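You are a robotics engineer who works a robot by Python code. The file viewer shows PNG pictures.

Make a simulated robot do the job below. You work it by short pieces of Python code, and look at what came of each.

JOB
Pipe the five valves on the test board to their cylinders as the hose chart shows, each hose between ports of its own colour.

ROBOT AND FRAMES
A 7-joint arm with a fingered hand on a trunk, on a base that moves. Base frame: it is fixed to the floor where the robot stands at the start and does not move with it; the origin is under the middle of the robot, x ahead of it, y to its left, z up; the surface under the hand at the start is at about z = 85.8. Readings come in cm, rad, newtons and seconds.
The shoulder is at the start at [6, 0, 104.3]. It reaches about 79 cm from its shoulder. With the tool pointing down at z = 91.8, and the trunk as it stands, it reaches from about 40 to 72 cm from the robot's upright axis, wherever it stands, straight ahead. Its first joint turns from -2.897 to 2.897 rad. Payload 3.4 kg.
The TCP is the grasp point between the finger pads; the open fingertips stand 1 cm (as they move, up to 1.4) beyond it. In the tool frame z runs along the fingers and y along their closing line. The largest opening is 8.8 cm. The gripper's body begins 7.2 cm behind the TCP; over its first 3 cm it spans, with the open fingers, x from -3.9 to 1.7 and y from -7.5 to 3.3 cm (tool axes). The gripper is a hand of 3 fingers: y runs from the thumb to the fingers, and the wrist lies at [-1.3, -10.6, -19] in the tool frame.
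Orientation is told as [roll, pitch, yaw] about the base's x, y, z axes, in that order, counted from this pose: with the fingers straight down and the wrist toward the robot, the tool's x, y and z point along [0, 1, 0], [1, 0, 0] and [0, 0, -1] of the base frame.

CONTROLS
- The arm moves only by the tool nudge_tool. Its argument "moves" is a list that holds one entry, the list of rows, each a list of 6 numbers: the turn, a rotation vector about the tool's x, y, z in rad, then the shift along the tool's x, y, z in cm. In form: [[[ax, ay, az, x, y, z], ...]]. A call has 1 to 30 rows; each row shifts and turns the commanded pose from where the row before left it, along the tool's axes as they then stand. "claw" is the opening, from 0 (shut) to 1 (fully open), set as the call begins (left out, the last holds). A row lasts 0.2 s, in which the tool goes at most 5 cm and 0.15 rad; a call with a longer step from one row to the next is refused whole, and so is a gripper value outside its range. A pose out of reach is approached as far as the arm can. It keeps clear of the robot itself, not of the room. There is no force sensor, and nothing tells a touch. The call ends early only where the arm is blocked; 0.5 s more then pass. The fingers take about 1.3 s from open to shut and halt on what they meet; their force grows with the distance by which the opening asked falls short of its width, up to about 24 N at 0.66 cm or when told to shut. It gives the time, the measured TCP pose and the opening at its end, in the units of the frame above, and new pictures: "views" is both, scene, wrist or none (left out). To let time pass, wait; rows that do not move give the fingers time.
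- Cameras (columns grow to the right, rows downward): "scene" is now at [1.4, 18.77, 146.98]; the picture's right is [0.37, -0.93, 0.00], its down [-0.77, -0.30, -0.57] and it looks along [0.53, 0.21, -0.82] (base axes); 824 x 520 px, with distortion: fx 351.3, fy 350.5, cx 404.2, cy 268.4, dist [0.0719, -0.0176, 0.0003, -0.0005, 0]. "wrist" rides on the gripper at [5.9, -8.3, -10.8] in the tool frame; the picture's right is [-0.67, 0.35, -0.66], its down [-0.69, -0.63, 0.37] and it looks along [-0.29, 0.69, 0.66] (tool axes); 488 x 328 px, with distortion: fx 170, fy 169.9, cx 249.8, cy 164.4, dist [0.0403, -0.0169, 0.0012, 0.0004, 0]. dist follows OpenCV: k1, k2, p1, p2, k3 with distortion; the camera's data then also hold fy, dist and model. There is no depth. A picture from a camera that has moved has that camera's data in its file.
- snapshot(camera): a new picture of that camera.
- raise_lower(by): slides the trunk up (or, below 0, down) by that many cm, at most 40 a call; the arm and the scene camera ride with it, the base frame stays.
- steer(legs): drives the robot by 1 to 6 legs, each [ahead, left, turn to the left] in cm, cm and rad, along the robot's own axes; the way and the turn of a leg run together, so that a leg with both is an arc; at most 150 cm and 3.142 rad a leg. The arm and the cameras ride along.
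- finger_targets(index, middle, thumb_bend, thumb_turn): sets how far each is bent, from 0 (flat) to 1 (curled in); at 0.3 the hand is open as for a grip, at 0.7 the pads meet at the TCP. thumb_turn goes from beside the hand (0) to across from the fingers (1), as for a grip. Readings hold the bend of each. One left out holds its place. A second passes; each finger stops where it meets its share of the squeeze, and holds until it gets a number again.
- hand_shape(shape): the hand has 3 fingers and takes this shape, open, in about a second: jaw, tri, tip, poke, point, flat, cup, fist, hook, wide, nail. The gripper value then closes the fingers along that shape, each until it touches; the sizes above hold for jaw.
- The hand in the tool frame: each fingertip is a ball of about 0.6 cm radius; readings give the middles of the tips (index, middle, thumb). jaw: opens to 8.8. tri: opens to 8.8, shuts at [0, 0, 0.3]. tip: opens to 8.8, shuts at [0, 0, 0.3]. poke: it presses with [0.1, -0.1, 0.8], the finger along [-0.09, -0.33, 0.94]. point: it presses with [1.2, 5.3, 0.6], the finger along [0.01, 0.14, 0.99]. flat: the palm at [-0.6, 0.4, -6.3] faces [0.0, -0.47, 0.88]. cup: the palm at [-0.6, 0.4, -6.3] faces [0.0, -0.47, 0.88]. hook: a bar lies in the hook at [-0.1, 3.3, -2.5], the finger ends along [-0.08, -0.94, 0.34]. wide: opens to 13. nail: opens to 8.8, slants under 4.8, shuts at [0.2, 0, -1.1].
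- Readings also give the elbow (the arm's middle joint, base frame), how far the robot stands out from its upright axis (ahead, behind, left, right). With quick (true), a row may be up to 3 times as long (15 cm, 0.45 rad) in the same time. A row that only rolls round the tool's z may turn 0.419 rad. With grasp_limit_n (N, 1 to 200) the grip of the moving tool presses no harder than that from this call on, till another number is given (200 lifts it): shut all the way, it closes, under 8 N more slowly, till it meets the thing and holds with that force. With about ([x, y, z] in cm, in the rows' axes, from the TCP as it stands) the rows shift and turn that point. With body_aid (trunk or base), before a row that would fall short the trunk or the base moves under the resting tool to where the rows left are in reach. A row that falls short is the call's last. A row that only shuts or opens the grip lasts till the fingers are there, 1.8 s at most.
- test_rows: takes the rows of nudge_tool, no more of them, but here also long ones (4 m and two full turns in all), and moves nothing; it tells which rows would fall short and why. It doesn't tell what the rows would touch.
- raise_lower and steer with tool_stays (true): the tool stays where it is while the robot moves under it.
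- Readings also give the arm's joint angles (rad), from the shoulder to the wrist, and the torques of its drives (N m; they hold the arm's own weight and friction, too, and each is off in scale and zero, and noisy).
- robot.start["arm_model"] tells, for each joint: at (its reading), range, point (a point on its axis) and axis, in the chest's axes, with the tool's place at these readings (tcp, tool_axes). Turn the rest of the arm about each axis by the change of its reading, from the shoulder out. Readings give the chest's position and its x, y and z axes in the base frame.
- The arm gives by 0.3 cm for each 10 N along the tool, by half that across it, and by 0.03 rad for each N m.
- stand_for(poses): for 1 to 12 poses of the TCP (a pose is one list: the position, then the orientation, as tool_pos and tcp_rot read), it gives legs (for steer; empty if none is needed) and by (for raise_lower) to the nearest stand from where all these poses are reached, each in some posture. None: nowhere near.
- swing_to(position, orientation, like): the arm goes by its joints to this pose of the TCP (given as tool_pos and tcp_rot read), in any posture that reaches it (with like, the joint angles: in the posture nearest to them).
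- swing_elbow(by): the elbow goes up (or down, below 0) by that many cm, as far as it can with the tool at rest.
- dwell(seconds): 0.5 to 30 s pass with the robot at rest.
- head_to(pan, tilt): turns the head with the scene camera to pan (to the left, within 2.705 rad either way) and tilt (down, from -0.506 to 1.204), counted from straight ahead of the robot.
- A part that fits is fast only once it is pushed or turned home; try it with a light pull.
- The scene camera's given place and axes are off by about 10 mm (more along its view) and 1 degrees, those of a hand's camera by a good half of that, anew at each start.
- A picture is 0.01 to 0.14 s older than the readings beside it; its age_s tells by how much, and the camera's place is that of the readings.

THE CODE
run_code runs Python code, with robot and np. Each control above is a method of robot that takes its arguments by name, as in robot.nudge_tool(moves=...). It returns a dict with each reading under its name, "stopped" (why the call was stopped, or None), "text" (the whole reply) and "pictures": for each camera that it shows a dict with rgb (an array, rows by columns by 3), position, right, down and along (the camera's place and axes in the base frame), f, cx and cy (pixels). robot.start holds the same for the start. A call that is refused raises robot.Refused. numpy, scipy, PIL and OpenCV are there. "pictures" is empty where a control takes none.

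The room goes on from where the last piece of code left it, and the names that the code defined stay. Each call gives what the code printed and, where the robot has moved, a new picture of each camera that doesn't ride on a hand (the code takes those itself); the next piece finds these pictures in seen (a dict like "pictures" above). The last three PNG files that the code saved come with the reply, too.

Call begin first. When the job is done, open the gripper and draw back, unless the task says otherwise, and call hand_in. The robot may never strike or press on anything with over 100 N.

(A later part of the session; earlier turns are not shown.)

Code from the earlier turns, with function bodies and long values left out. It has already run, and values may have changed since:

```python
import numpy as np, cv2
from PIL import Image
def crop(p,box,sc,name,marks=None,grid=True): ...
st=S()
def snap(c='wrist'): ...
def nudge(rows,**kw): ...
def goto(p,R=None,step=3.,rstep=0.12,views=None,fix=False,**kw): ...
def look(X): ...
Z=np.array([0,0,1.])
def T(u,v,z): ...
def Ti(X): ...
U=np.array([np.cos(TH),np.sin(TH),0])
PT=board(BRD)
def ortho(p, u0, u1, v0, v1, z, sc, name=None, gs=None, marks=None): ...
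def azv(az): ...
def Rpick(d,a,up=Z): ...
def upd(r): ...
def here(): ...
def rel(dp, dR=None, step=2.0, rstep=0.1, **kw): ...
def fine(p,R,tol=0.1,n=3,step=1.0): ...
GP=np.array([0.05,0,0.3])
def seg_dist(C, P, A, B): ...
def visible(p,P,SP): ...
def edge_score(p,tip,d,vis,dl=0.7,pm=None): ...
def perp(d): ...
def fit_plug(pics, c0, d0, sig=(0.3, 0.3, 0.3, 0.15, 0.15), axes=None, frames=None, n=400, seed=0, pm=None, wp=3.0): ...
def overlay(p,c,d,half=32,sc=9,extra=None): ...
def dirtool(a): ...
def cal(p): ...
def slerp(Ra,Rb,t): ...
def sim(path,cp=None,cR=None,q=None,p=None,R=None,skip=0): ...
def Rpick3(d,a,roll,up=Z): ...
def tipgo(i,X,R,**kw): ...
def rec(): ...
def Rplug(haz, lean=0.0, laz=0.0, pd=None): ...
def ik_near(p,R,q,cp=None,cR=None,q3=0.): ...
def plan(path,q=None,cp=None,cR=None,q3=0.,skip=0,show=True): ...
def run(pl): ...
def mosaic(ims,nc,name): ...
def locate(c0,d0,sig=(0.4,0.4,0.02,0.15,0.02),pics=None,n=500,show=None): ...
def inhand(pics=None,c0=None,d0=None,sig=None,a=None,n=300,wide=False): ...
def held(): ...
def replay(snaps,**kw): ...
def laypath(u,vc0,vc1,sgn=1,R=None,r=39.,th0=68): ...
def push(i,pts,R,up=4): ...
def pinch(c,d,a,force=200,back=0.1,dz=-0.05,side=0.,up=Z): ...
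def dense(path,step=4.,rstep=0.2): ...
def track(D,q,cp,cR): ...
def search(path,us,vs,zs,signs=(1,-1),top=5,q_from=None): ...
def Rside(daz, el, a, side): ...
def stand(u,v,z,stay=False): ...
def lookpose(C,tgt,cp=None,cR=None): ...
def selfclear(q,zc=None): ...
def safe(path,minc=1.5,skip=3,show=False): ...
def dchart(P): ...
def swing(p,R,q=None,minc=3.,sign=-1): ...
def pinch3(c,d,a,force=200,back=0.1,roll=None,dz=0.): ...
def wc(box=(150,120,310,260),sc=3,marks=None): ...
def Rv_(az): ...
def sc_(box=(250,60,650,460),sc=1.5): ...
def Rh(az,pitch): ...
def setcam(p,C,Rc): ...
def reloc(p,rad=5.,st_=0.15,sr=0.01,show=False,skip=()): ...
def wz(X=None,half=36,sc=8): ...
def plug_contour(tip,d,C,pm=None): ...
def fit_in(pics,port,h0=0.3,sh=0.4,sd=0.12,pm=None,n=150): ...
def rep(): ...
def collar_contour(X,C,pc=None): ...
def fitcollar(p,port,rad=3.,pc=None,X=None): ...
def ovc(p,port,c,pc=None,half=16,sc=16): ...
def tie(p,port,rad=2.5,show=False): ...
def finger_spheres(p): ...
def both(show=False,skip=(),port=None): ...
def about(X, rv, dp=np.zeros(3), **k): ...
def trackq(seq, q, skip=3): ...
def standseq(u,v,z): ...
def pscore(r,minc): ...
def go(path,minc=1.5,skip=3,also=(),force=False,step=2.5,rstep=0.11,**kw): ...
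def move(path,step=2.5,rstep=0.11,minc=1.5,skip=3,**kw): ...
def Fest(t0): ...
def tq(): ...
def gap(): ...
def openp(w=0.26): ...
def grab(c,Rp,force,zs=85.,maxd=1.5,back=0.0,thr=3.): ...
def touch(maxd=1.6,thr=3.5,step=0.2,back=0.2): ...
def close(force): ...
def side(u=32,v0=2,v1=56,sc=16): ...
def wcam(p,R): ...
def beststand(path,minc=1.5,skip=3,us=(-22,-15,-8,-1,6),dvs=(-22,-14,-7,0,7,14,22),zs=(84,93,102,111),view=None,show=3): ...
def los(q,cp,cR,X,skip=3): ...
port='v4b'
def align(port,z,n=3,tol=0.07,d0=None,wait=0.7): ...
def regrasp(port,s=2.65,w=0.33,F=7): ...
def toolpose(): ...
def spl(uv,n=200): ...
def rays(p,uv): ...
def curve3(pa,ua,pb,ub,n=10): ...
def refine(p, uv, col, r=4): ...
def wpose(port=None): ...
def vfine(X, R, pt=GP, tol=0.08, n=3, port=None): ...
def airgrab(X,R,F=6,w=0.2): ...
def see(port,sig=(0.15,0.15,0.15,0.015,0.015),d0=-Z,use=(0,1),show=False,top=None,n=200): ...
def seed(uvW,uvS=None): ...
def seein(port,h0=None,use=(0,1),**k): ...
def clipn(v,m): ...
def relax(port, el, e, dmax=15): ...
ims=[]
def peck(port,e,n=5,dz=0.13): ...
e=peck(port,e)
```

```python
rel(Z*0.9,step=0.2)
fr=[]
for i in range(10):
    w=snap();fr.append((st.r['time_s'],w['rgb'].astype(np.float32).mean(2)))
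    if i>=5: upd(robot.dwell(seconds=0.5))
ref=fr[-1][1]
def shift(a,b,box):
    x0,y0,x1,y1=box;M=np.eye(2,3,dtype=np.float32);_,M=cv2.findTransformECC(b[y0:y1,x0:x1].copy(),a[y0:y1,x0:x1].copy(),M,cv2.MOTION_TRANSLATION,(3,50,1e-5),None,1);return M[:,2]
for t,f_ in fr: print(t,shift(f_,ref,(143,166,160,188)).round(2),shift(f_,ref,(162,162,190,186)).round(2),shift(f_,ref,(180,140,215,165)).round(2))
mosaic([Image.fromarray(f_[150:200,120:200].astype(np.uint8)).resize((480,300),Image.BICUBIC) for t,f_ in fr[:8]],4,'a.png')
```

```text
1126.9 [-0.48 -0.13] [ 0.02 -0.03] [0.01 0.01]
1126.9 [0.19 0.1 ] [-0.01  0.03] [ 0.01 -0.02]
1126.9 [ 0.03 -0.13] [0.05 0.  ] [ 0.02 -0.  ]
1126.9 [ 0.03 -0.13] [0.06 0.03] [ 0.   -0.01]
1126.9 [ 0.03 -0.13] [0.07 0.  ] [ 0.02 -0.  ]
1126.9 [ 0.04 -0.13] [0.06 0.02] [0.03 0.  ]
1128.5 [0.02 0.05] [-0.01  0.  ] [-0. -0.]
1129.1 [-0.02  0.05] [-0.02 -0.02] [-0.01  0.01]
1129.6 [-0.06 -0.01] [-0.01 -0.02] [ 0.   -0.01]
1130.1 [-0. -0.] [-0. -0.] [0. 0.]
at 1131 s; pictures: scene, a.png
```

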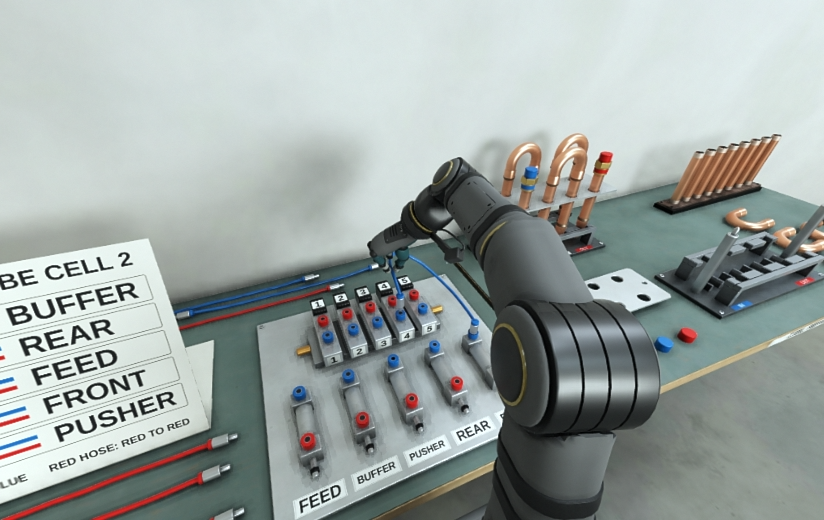

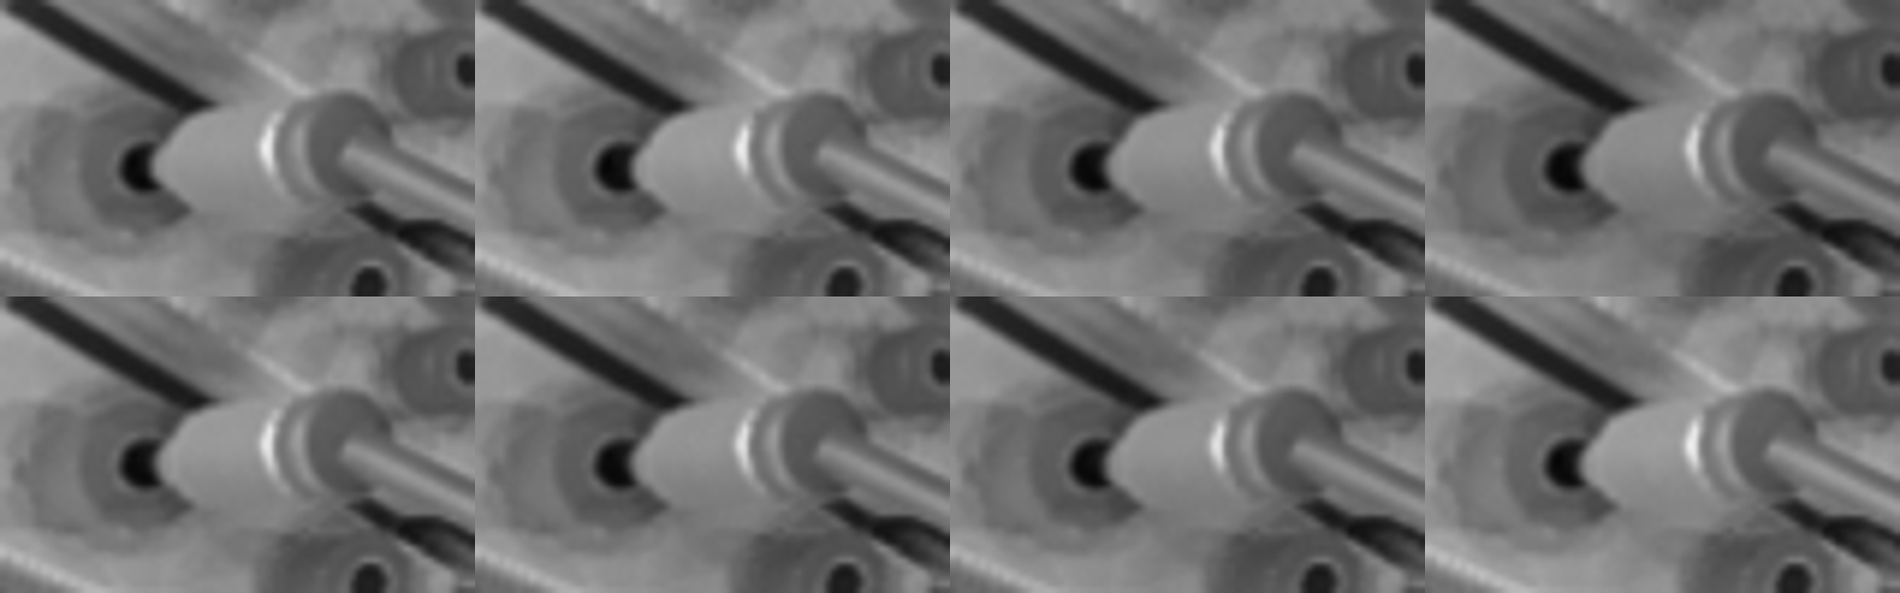

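```python
def entered(port,top0):
    # free fit around the plug's top; the tip may have skated
    W,S=both(skip=(port,),port=port);toolpose()
    c,d,sc=fit_plug([W,S],top0-Z*1.57,-Z,(0.2,0.2,0.2,0.08,0.08),n=500,wp=0.5);tip=c+2.3*d;st.c,st.d=c,d;st.top=st.tR.T@(c-1.57*d-st.tp)
    st.ims=[overlay(W,c,d,32,7,[PT[port]]),overlay(S,c,d,14,16,[PT[port]])];e=tip-PT[port];print('  after: tip',Ti(e).round(2),'d',Ti(d).round(2),'sc %.1f'%sc);return e
ims=[];st.top=np.array([5.15,-1.7,0.88])
e=align(port,0.25,n=4,tol=0.05,wait=1.5);ims+=st.ims
rel(-Z*(e[2]+0.25),step=0.1);upd(robot.dwell(seconds=0.8));e=entered(port,PT[port]+Z*3.72);ims+=st.ims
mosaic(ims,4,'a.png')
```

```text
tip-port [-0.05 -0.11  0.71] d [-0.04 -0.03 -1.  ] sc 5.7 tool top [ 5.15 -1.74  0.79]
tip-port [0.09 0.1  0.17] d [-0.03 -0.02 -1.  ] sc 5.9 tool top [ 5.15 -1.65  0.98]
tip-port [-0.05  0.03  0.27] d [-0.03 -0.02 -1.  ] sc 6.0 tool top [ 5.15 -1.68  0.97]
tip-port [0.01 0.02 0.23] d [-0.03 -0.02 -1.  ] sc 5.8 tool top [ 5.16 -1.69  0.95]
  after: tip [-0.14 -0.29  0.03] d [-0.07 -0.11 -0.99] sc 6.0
at 1140 s; pictures: scene, a.png
```

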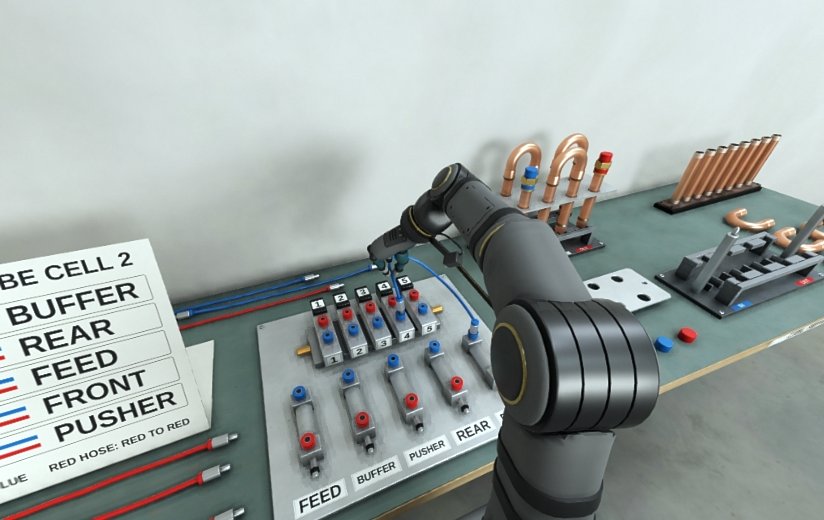

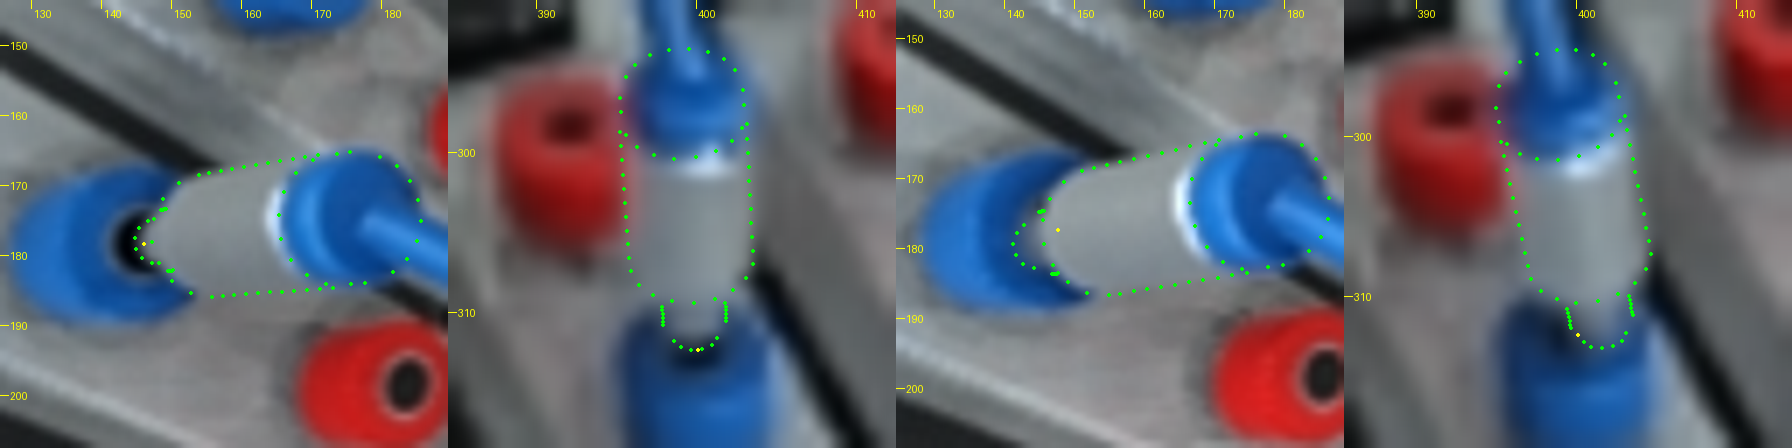

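```python
ims=[];log=[]
for off in [(0.06,0.1),(0.0,0.0),(0.08,-0.03),(-0.05,0.06),(0.03,0.05)]:
    rel(Z*0.6,step=0.2);upd(robot.dwell(seconds=1.2));st.top=np.array([5.15,-1.7,0.9]);o=T(off[0],off[1],0)
    for k in range(3):
        e=see(port)
        if np.linalg.norm((e-o)[:2])<0.05 and 0.05<e[2]<0.22: break
        rel(-(e-o)*[0.8,0.8,1]+Z*0.13,step=0.15);upd(robot.dwell(seconds=1.3))
    else: e=see(port)
    e0=e.copy();rel(-Z*(e[2]+0.22),step=0.1);upd(robot.dwell(seconds=0.6));e=entered(port,PT[port]+Z*3.75);ims+=st.ims;log.append((Ti(e0).round(2),Ti(e).round(2)))
    if e[2]<-0.12 and np.linalg.norm(e[:2])<0.15: break
print(log);mosaic(ims,4,'a.png')
```

```text
tip-port [0.05 0.05 0.24] d [-0.04 -0.01 -1.  ] sc 5.8 tool top [ 5.15 -1.67  0.98]
tip-port [0.07 0.04 0.24] d [-0.03 -0.01 -1.  ] sc 5.8 tool top [ 5.15 -1.66  0.96]
tip-port [0.05 0.06 0.14] d [-0.03 -0.02 -1.  ] sc 6.0 tool top [ 5.16 -1.68  0.94]
  after: tip [-0.26 -0.17 -0.05] d [-0.08 -0.06 -0.99] sc 6.0
tip-port [0.06 0.03 0.26] d [-0.04 -0.02 -1.  ] sc 5.8 tool top [ 5.15 -1.67  0.96]
tip-port [-0.01  0.05  0.23] d [-0.03 -0.01 -1.  ] sc 5.9 tool top [ 5.15 -1.68  0.94]
tip-port [-0.03  0.04  0.26] d [-0.04 -0.01 -1.  ] sc 5.9 tool top [ 5.15 -1.71  0.91]
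tip-port [ 0.01 -0.03  0.03] d [-0.02 -0.01 -1.  ] sc 5.8 tool top [ 5.15 -1.7   0.88]
  after: tip [-0.08  0.02 -0.18] d [-0.06 -0.01 -1.  ] sc 5.8
[(array([0.05, 0.06, 0.14]), array([-0.26, -0.17, -0.05])), (array([ 0.01, -0.03,  0.03]), array([-0.08,  0.02, -0.18]))]
at 1158 s; pictures: scene, a.png
```

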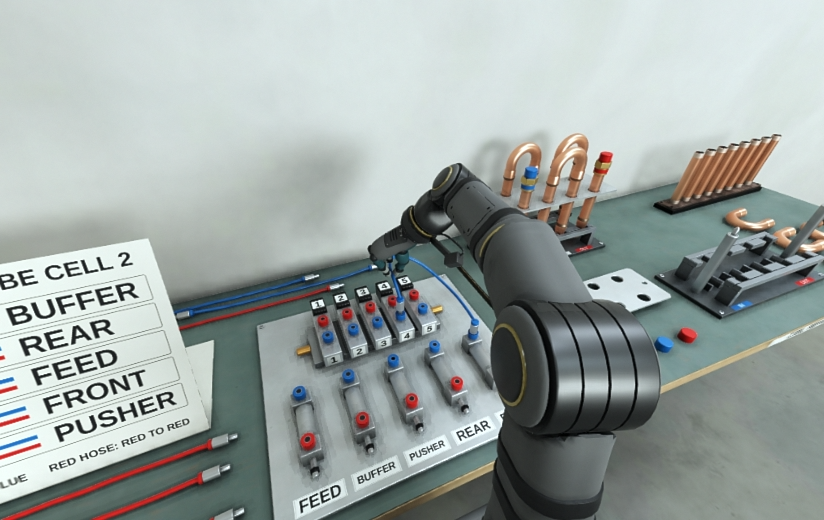

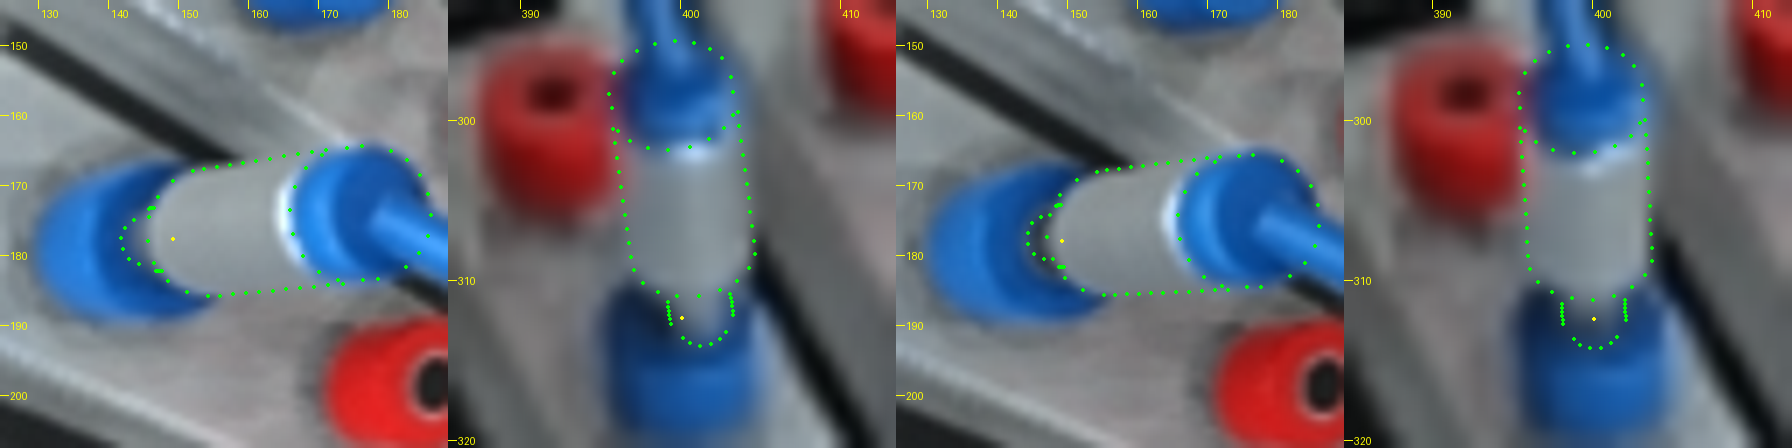

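```python
ims=[]
rel(-Z*0.3+U*0.05,step=0.15);e=seein(port,0.2,sh=0.15,sd=0.05);ims+=st.ims
if st.h>0.15:
    e=relax(port,-5,e,9);ims+=st.ims
mosaic(ims,4,'a.png')
```

```text
depth 0.21 top off [0.07 0.14] tool top [ 5.16 -1.63  0.68] pinch-J [4.93 0.18 2.15] gap 1.27 sc 441
depth 0.18 top off [ 0.01 -0.12] tool top [ 5.06 -1.9  -0.22] pinch-J [5.22 0.36 1.27] gap 1.27 sc 439
depth 0.23 top off [ 0.14 -0.32] tool top [ 4.79 -2.15 -0.94] pinch-J [5.29 0.6  0.49] gap 1.27 sc 444
depth 0.23 top off [-0.02 -0.39] tool top [ 4.43 -2.34 -1.71] pinch-J [ 5.29  0.79 -0.36] gap 1.27 sc 444
at 1162 s; pictures: scene, a.png
```

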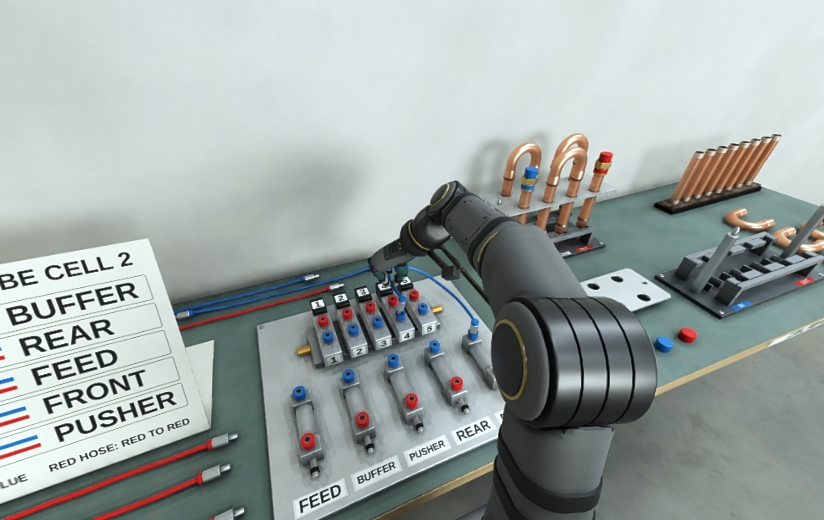

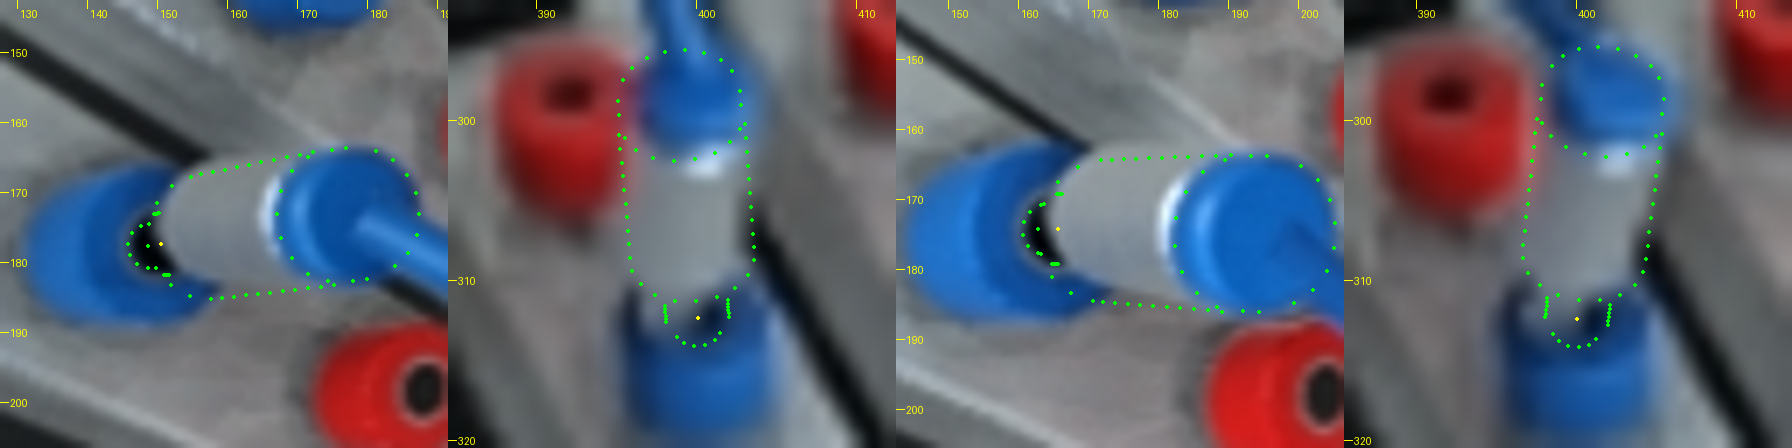

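```python
rel(Z*4,step=0.6)
go([(T(61,-30,101),Rh(120,5)),(T(70,-37.5,95),Rv_(55))],also=[(T(67.5,-38.5,87),Rv_(55))],step=0.9,rstep=0.06,minc=0.5)
upd(robot.dwell(seconds=1.));look(T(66,-32,88));W,S=both(True);print(gap())
mosaic([crop(W,(120,100,280,260),5,None),crop(S,(340,200,500,340),5.7,None)],2,'a.png')
```

```text
through err [ 0.568  0.559 -0.11 ]
no ports
reloc ['c1b', 'c2b', 'c3b', 'c1r', 'c2r', 'c3r', 'v1b', 'v2b', 'v3b', 'v4b', 'v1r', 'v2r', 'v3r', 'v4r', 'v5r'] dt [ 0.07 -0.03  0.01] dr [ 0. -0. -0.] res 0.39
1.29
at 1176 s; pictures: scene, a.png
```

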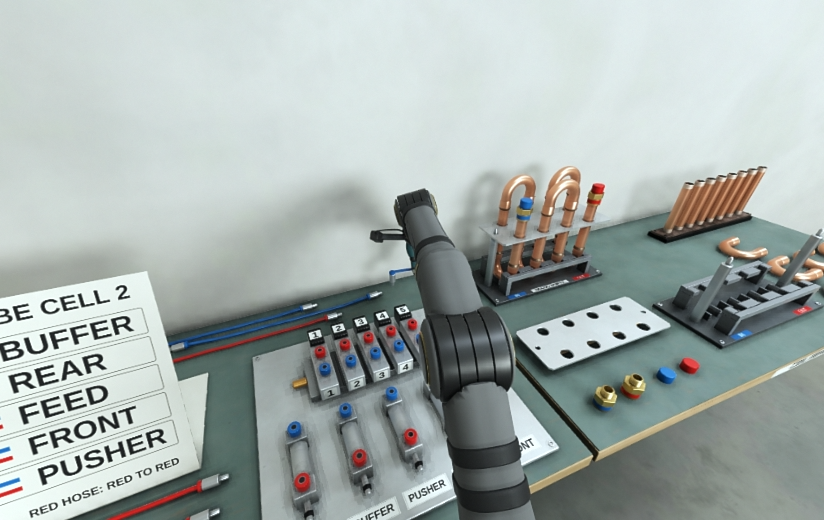

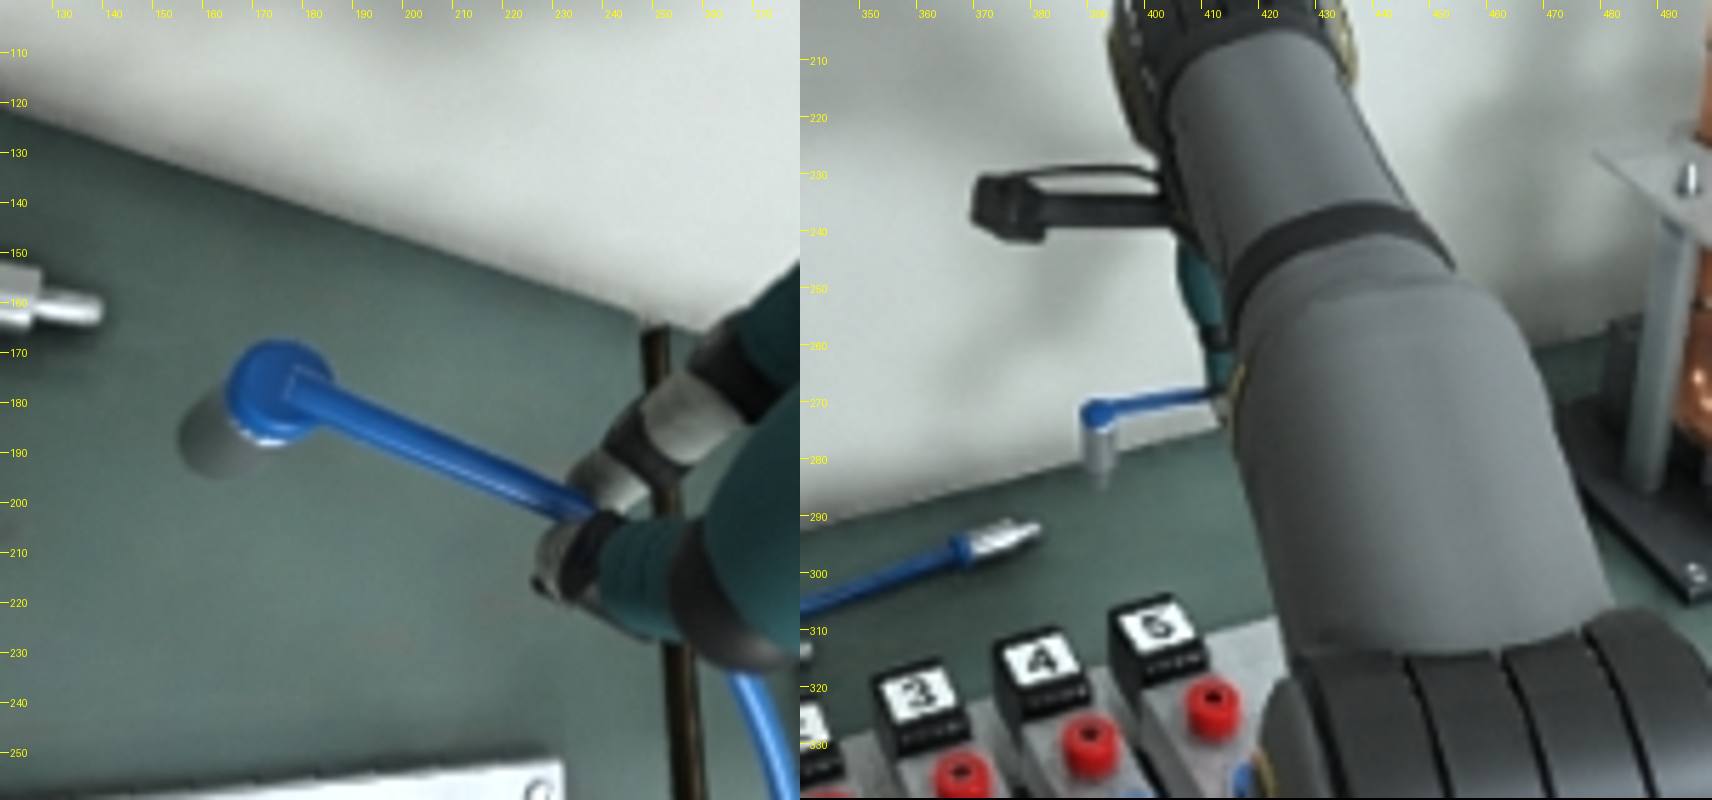

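```python
seed((175.5,177),(391.7,271.5));J=st.tp+st.tR@st.top;print(Ti(J))
def lay(J,tip,d,zs=85.,dR=None):
    # set a dangling plug (top at J) down with its tip at `tip`, finally pointing along d
    off=st.p-J;R=st.R.copy();p0=np.array([tip[0],tip[1],zs])
    pts=[p0+Z*4.6,p0+Z*3.85-d*0.1]+[p0-d*(3.8*np.sin(t)+0.25*t)+Z*(0.85+3.0*np.cos(t)) for t in np.radians([25,50,70,88])]
    path=[(x+off,R) for x in pts]
    for i,(p_,R_) in enumerate(path): p_[2]=max(p_[2],zs+1.05)
    move(path,step=0.6,minc=-0.5)
lay(J,T(76,-35.5,0),azv(10));ims=[wc((120,100,300,260),4)]
openp(0.2);rel(Z*5,step=1);here();ims.append(ortho(st.wp,62,80,-46,-26,85.6,45))
mosaic(ims,2,'a.png')
```

```text
[array([-0., -0.]), array([ 0., -0.])]
tool top [ 5.18 -2.12  0.67]
[ 71.207 -32.03   94.36 ]
UNREACHABLE at [ 74.9 -40.9  90.2] [ 0.26  1.16 -0.08  0.24 -0.14  1.14  0.36] 0.03
Traceback (most recent call last):
  File "code179", line 9, in <module>
    lay(J,T(76,-35.5,0),azv(10));ims=[wc((120,100,300,260),4)]
    ~~~^^^^^^^^^^^^^^^^^^^^^^^^^
  File "code179", line 8, in lay
    move(path,step=0.6,minc=-0.5)
    ~~~~^^^^^^^^^^^^^^^^^^^^^^^^^
  File "code136", line 2, in move
    if not safe(path,minc,skip): raise RuntimeError('path refused')
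                                 ^^^^^^^^^^^^^^^^^^^^^^^^^^^^^^^^^^
RuntimeError: path refused
at 1176 s; pictures: none, as the robot has not moved
```

```python
def lay(J,tip,d,zs=85.):
    off=st.p-J;R=st.R.copy();p0=np.array([tip[0],tip[1],zs])
    pts=[p0+Z*4.6,p0+Z*3.85-d*0.1]+[p0-d*(3.8*np.sin(t)+0.25*t)+Z*(0.85+3.0*np.cos(t)) for t in np.radians([25,50,70,88])]
    path=[(x+off,R) for x in pts]
    for i,(p_,R_) in enumerate(path): p_[2]=max(p_[2],zs+1.05)
    go(path,step=0.6,minc=-0.5)
lay(J,T(76,-35.5,0),azv(10));ims=[wc((120,100,300,260),4)]
openp(0.2);rel(Z*5,step=1);here();ims.append(ortho(st.wp,62,80,-46,-26,85.6,45))
mosaic(ims,2,'a.png')
```

```text
1.83 (6, -35.0, 93) 0.37 0.75 (1.6, 'wall', 3) [-0.08  0.67 -0.18  1.21 -0.33  0.75  0.76] 
base [  5.868 -35.578  -0.006]
at 1189 s; pictures: scene, a.png
```

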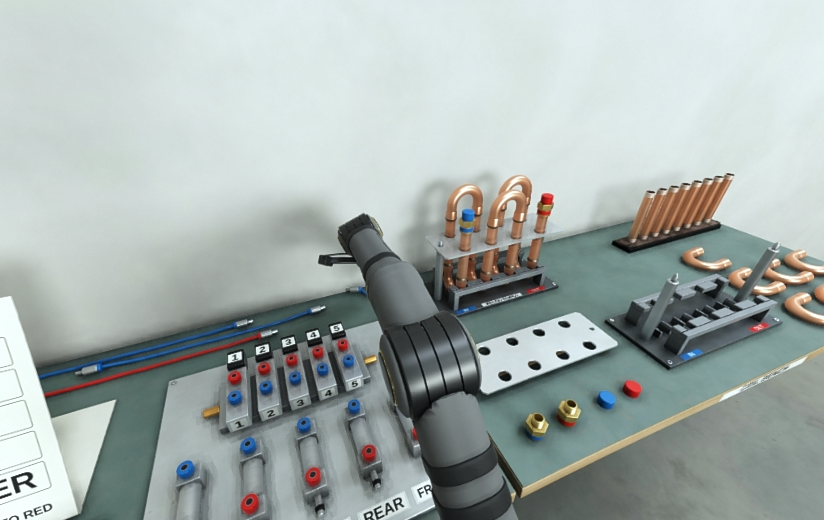

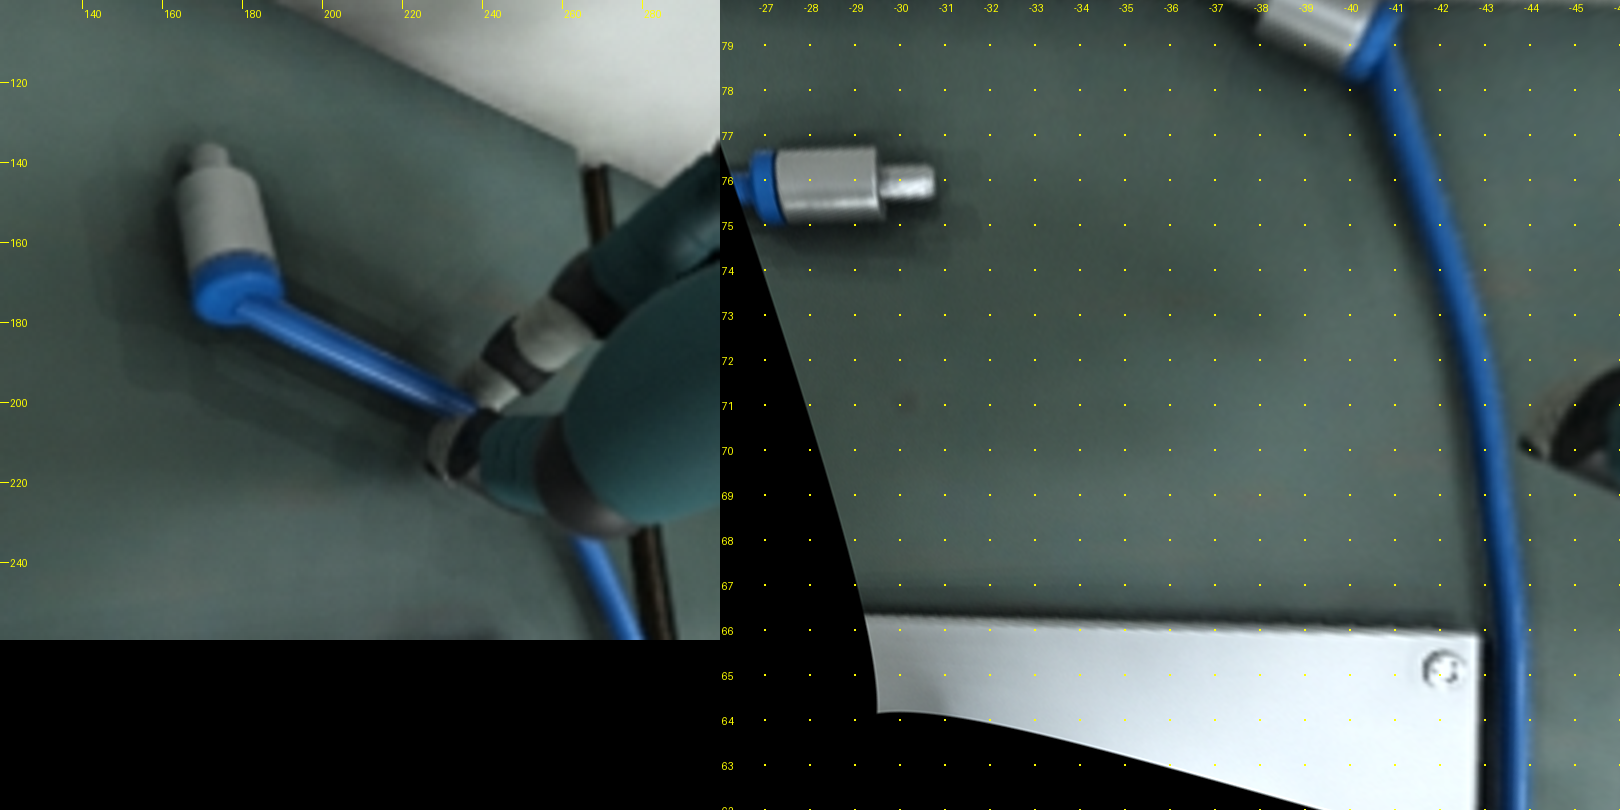

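```python
Rp=Rpick(azv(18),68)
go([(T(72,-41.5,91.5),Rpick(azv(30),72)),(T(74.5,-41.8,89.5)-Rp@GP,Rp)],also=[(T(76.9,-41.2,86.5)-Rp@GP,Rp)],minc=0.2,zs=(88,93,98))
here();mosaic([ortho(st.wp,70,82,-46,-34,85.6,55),wc((100,60,340,260),3)],2,'a.png');print(st.q)
```

```text
[-0.248  0.744 -0.401  1.086 -0.305  0.817  1.508]
at 1192 s; pictures: scene, a.png
```

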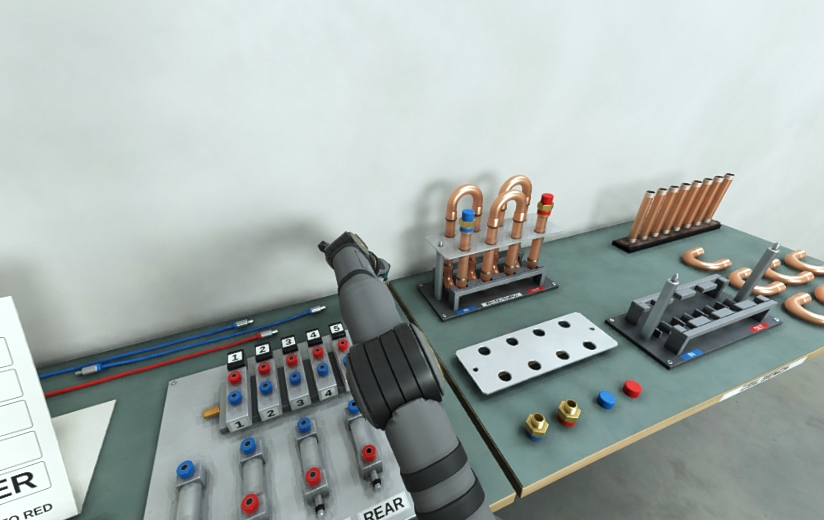

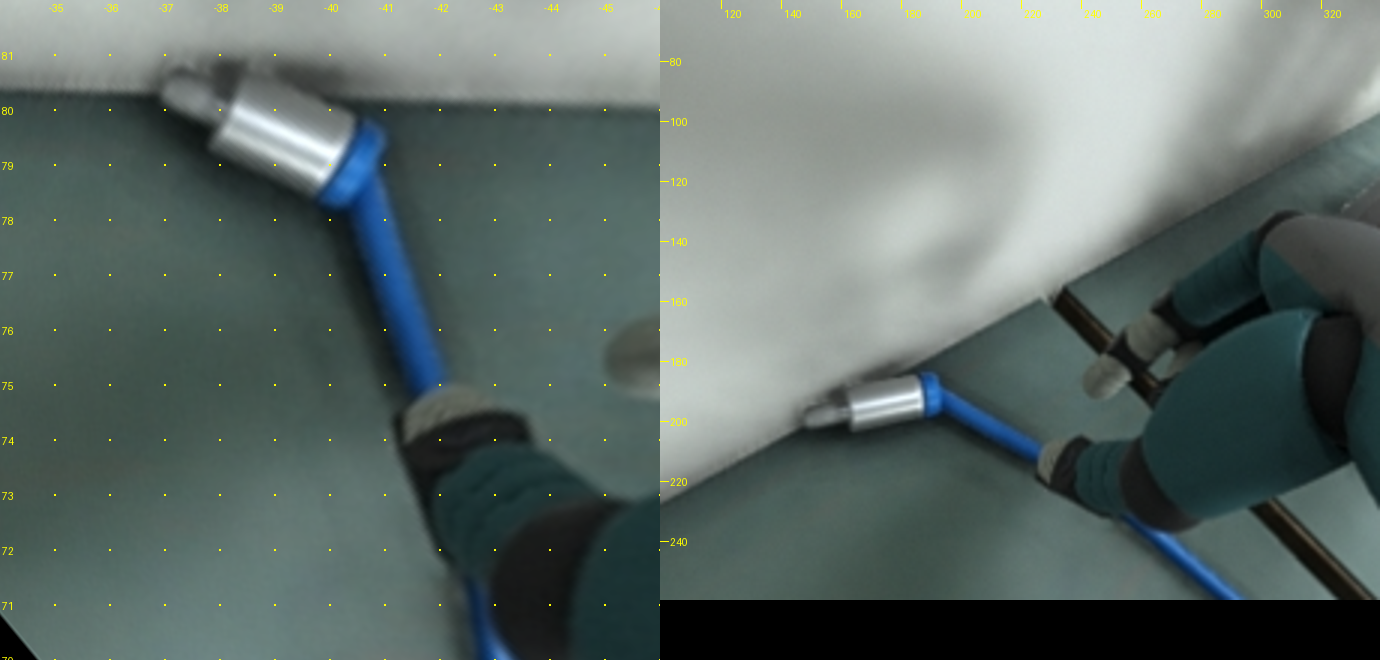

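```python
ok=grab(T(76.95,-41.15,0),Rp,6)
if ok:
    rel(Z*1.0,step=0.4);rel(T(-1,0,2),step=0.6);print(gap())
    move([(T(72.5,-38,93),Rpick(azv(45),78)),(T(66,-31,101),Rv_(85))],step=0.9,rstep=0.06,minc=0.5);print(gap())
    nudge([[0]*6],claw=0.0,grasp_limit_n=9)
    move([(T(60,-30,104),Rv_(115))],step=1,rstep=0.07);stand(6,-21,93,stay=True)
    X=PT[port]-azv(160)*1.8+Z*3
    move([(X+Z*7,Rh(150,15)),(X+Z*3.5,Rh(160,22))],step=0.8,rstep=0.06);print(gap(),st.q)
    look(PT[port]);W,S=both(True)
    mosaic([crop(W,(150,120,310,280),5,None),crop(S,(350,240,470,360),6.7,None)],2,'a.png')
```

```text
touch at z 85.71 F 5.1
err [ 0.16  0.01 -0.11]
gap 1.00 [[0.06, 0.32, 0.31], [-0.67, -0.15, -4.88], [0.09, -0.68, 0.42]]
at 1202 s; pictures: scene
```

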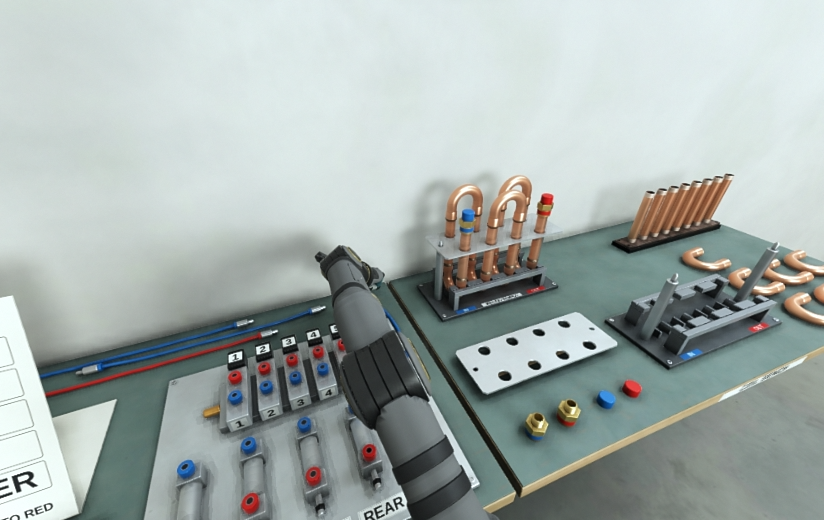

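```python
ims=[wc((180,150,290,240),6)]
rel(Z*0.5,step=0.3);openp(0.2);ims.append(wc((180,150,290,240),6))
ims.append(ortho(st.wp,73,82,-45,-36,85.6,60))
mosaic(ims,3,'a.png');print(Ti(st.fp+st.fR@GP))
```

```text
[ 76.824 -41.235  85.931]
at 1204 s; pictures: scene, a.png
```

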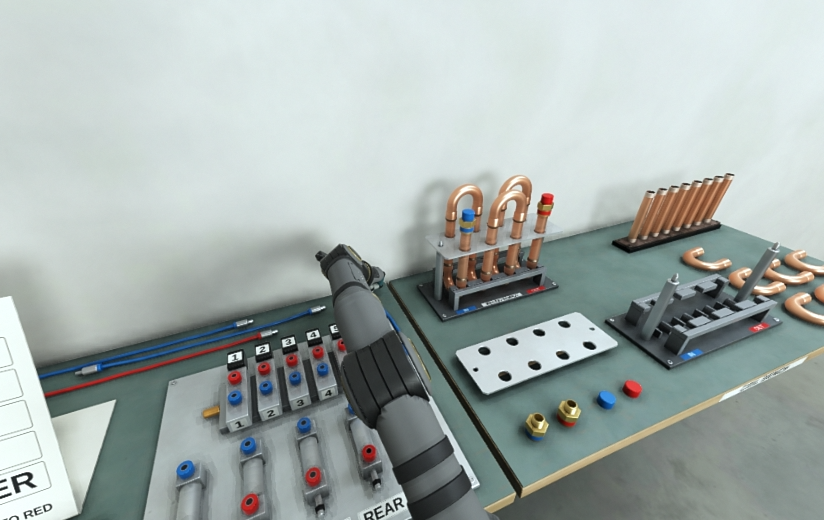

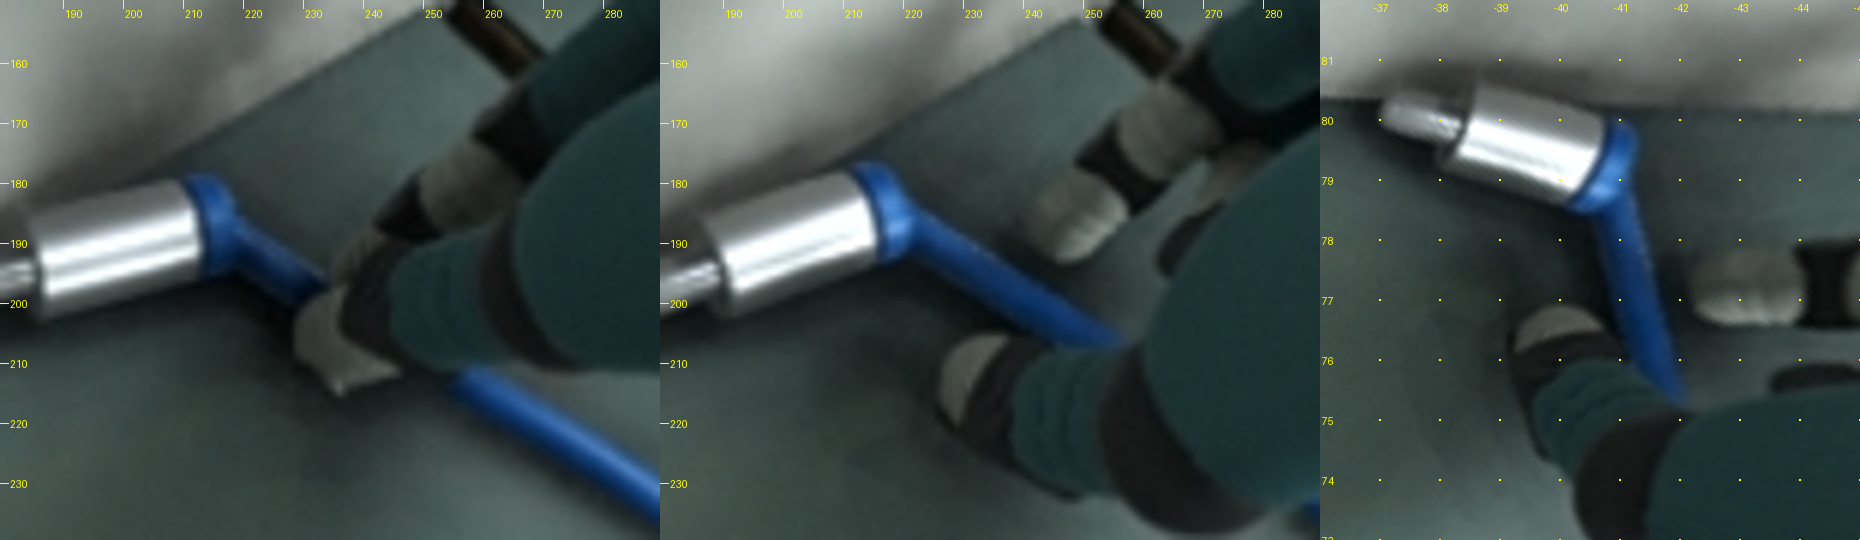

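```python
def grab(c,Rp,force=6,zs=85.,w=0.1,thr=2.5,maxd=1.4,back=0.):
    X=np.array([c[0],c[1],zs+0.6])
    if np.linalg.norm(X-(st.p+st.R@GP))>2: goto(X+Z*2.5-Rp@GP,Rp,step=1.5)
    fine(X+Z*0.75-Rp@GP,Rp,tol=0.1,n=3)
    nudge([[0]*6]*3,claw=w);upd(robot.dwell(seconds=0.8))
    touch(maxd,thr=thr,back=back,step=0.15);z=(st.fp+st.fR@GP)[2];e=X-(st.fp+st.fR@GP);print('err',Ti(e).round(2),'open %.2f'%gap())
    st.im0=wc((190,160,290,240),5)
    if z>zs+1.0: print('BLOCKED');return False
    g=close(force);print('gap %.2f'%g,st.r['fingertips']);st.im1=wc((190,160,290,240),5);return g>1.18
ok=grab(T(77.3,-41.25,0),Rp,6);ims=[st.im0,st.im1]
if ok:
    rel(Z*1.0,step=0.4);rel(T(-1,0,2),step=0.6);print(gap());ims.append(wc((190,160,290,240),5))
mosaic(ims,3,'a.png')
```

```text
touch at z 85.81 F 6.7
err [ 0.01  0.09 -0.21] open 2.27
gap 1.24 [[0.11, 0.52, 0.32], [-0.72, -0.32, -4.44], [0.13, -0.72, 0.43]]
1.17
at 1218 s; pictures: scene, a.png
```

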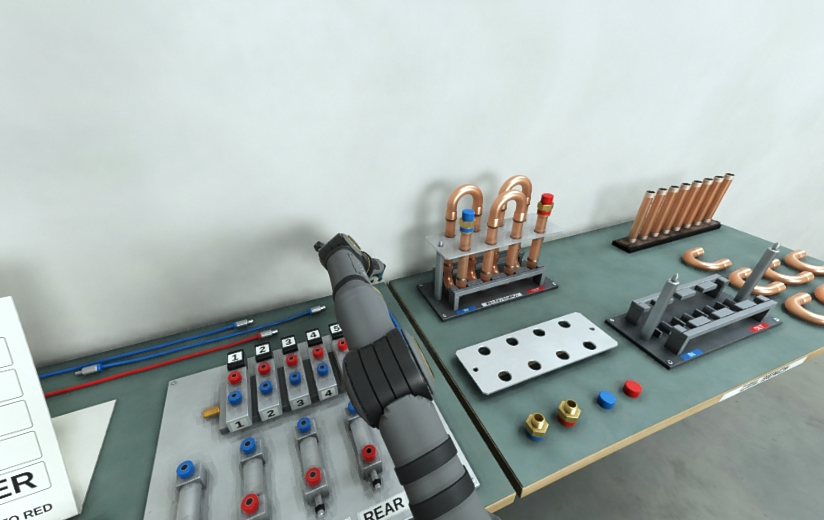

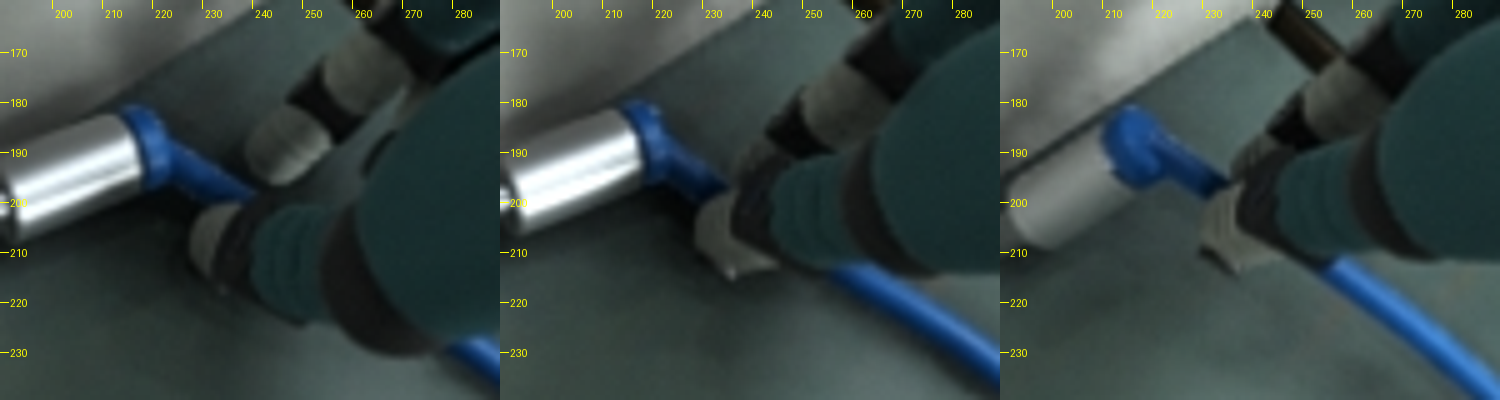

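```python
move([(T(72.5,-38,93),Rpick(azv(45),78)),(T(66,-31,100),Rv_(85))],step=0.9,rstep=0.06,minc=0.5);print(gap())
if gap()>1.0:
    move([(T(60,-30,102),Rv_(115))],step=1,rstep=0.07);stand(6,-21,93,stay=True);print(gap())
    X=PT[port]-azv(160)*1.8+Z*3
    move([(X+Z*6,Rh(150,15)),(X+Z*3.8,Rh(160,22))],step=0.8,rstep=0.06);print(gap(),st.q)
look(PT[port]);W,S=both(True)
mosaic([crop(W,(150,120,310,280),5,None),crop(S,(350,240,470,360),6.7,None)],2,'a.png')
```

```text
through err [-0.456 -0.457  0.01 ]
goto err [-0.066  0.073 -0.34 ] [ 0.005  0.002 -0.001]
0.78
reloc ['v4r'] dt [-0.03 -0.04  0.01] dr [-0.004  0.002  0.   ] res 0.01
reloc ['c1b', 'c2b', 'c3b', 'c4b', 'c1r', 'c2r', 'c3r', 'c4r', 'c5r', 'v1b', 'v2b', 'v3b', 'v4b', 'v5b', 'v1r', 'v2r', 'v3r', 'v4r', 'v5r'] dt [ 0.   -0.02  0.1 ] dr [-0.001  0.     0.   ] res 0.31
at 1226 s; pictures: scene, a.png
```

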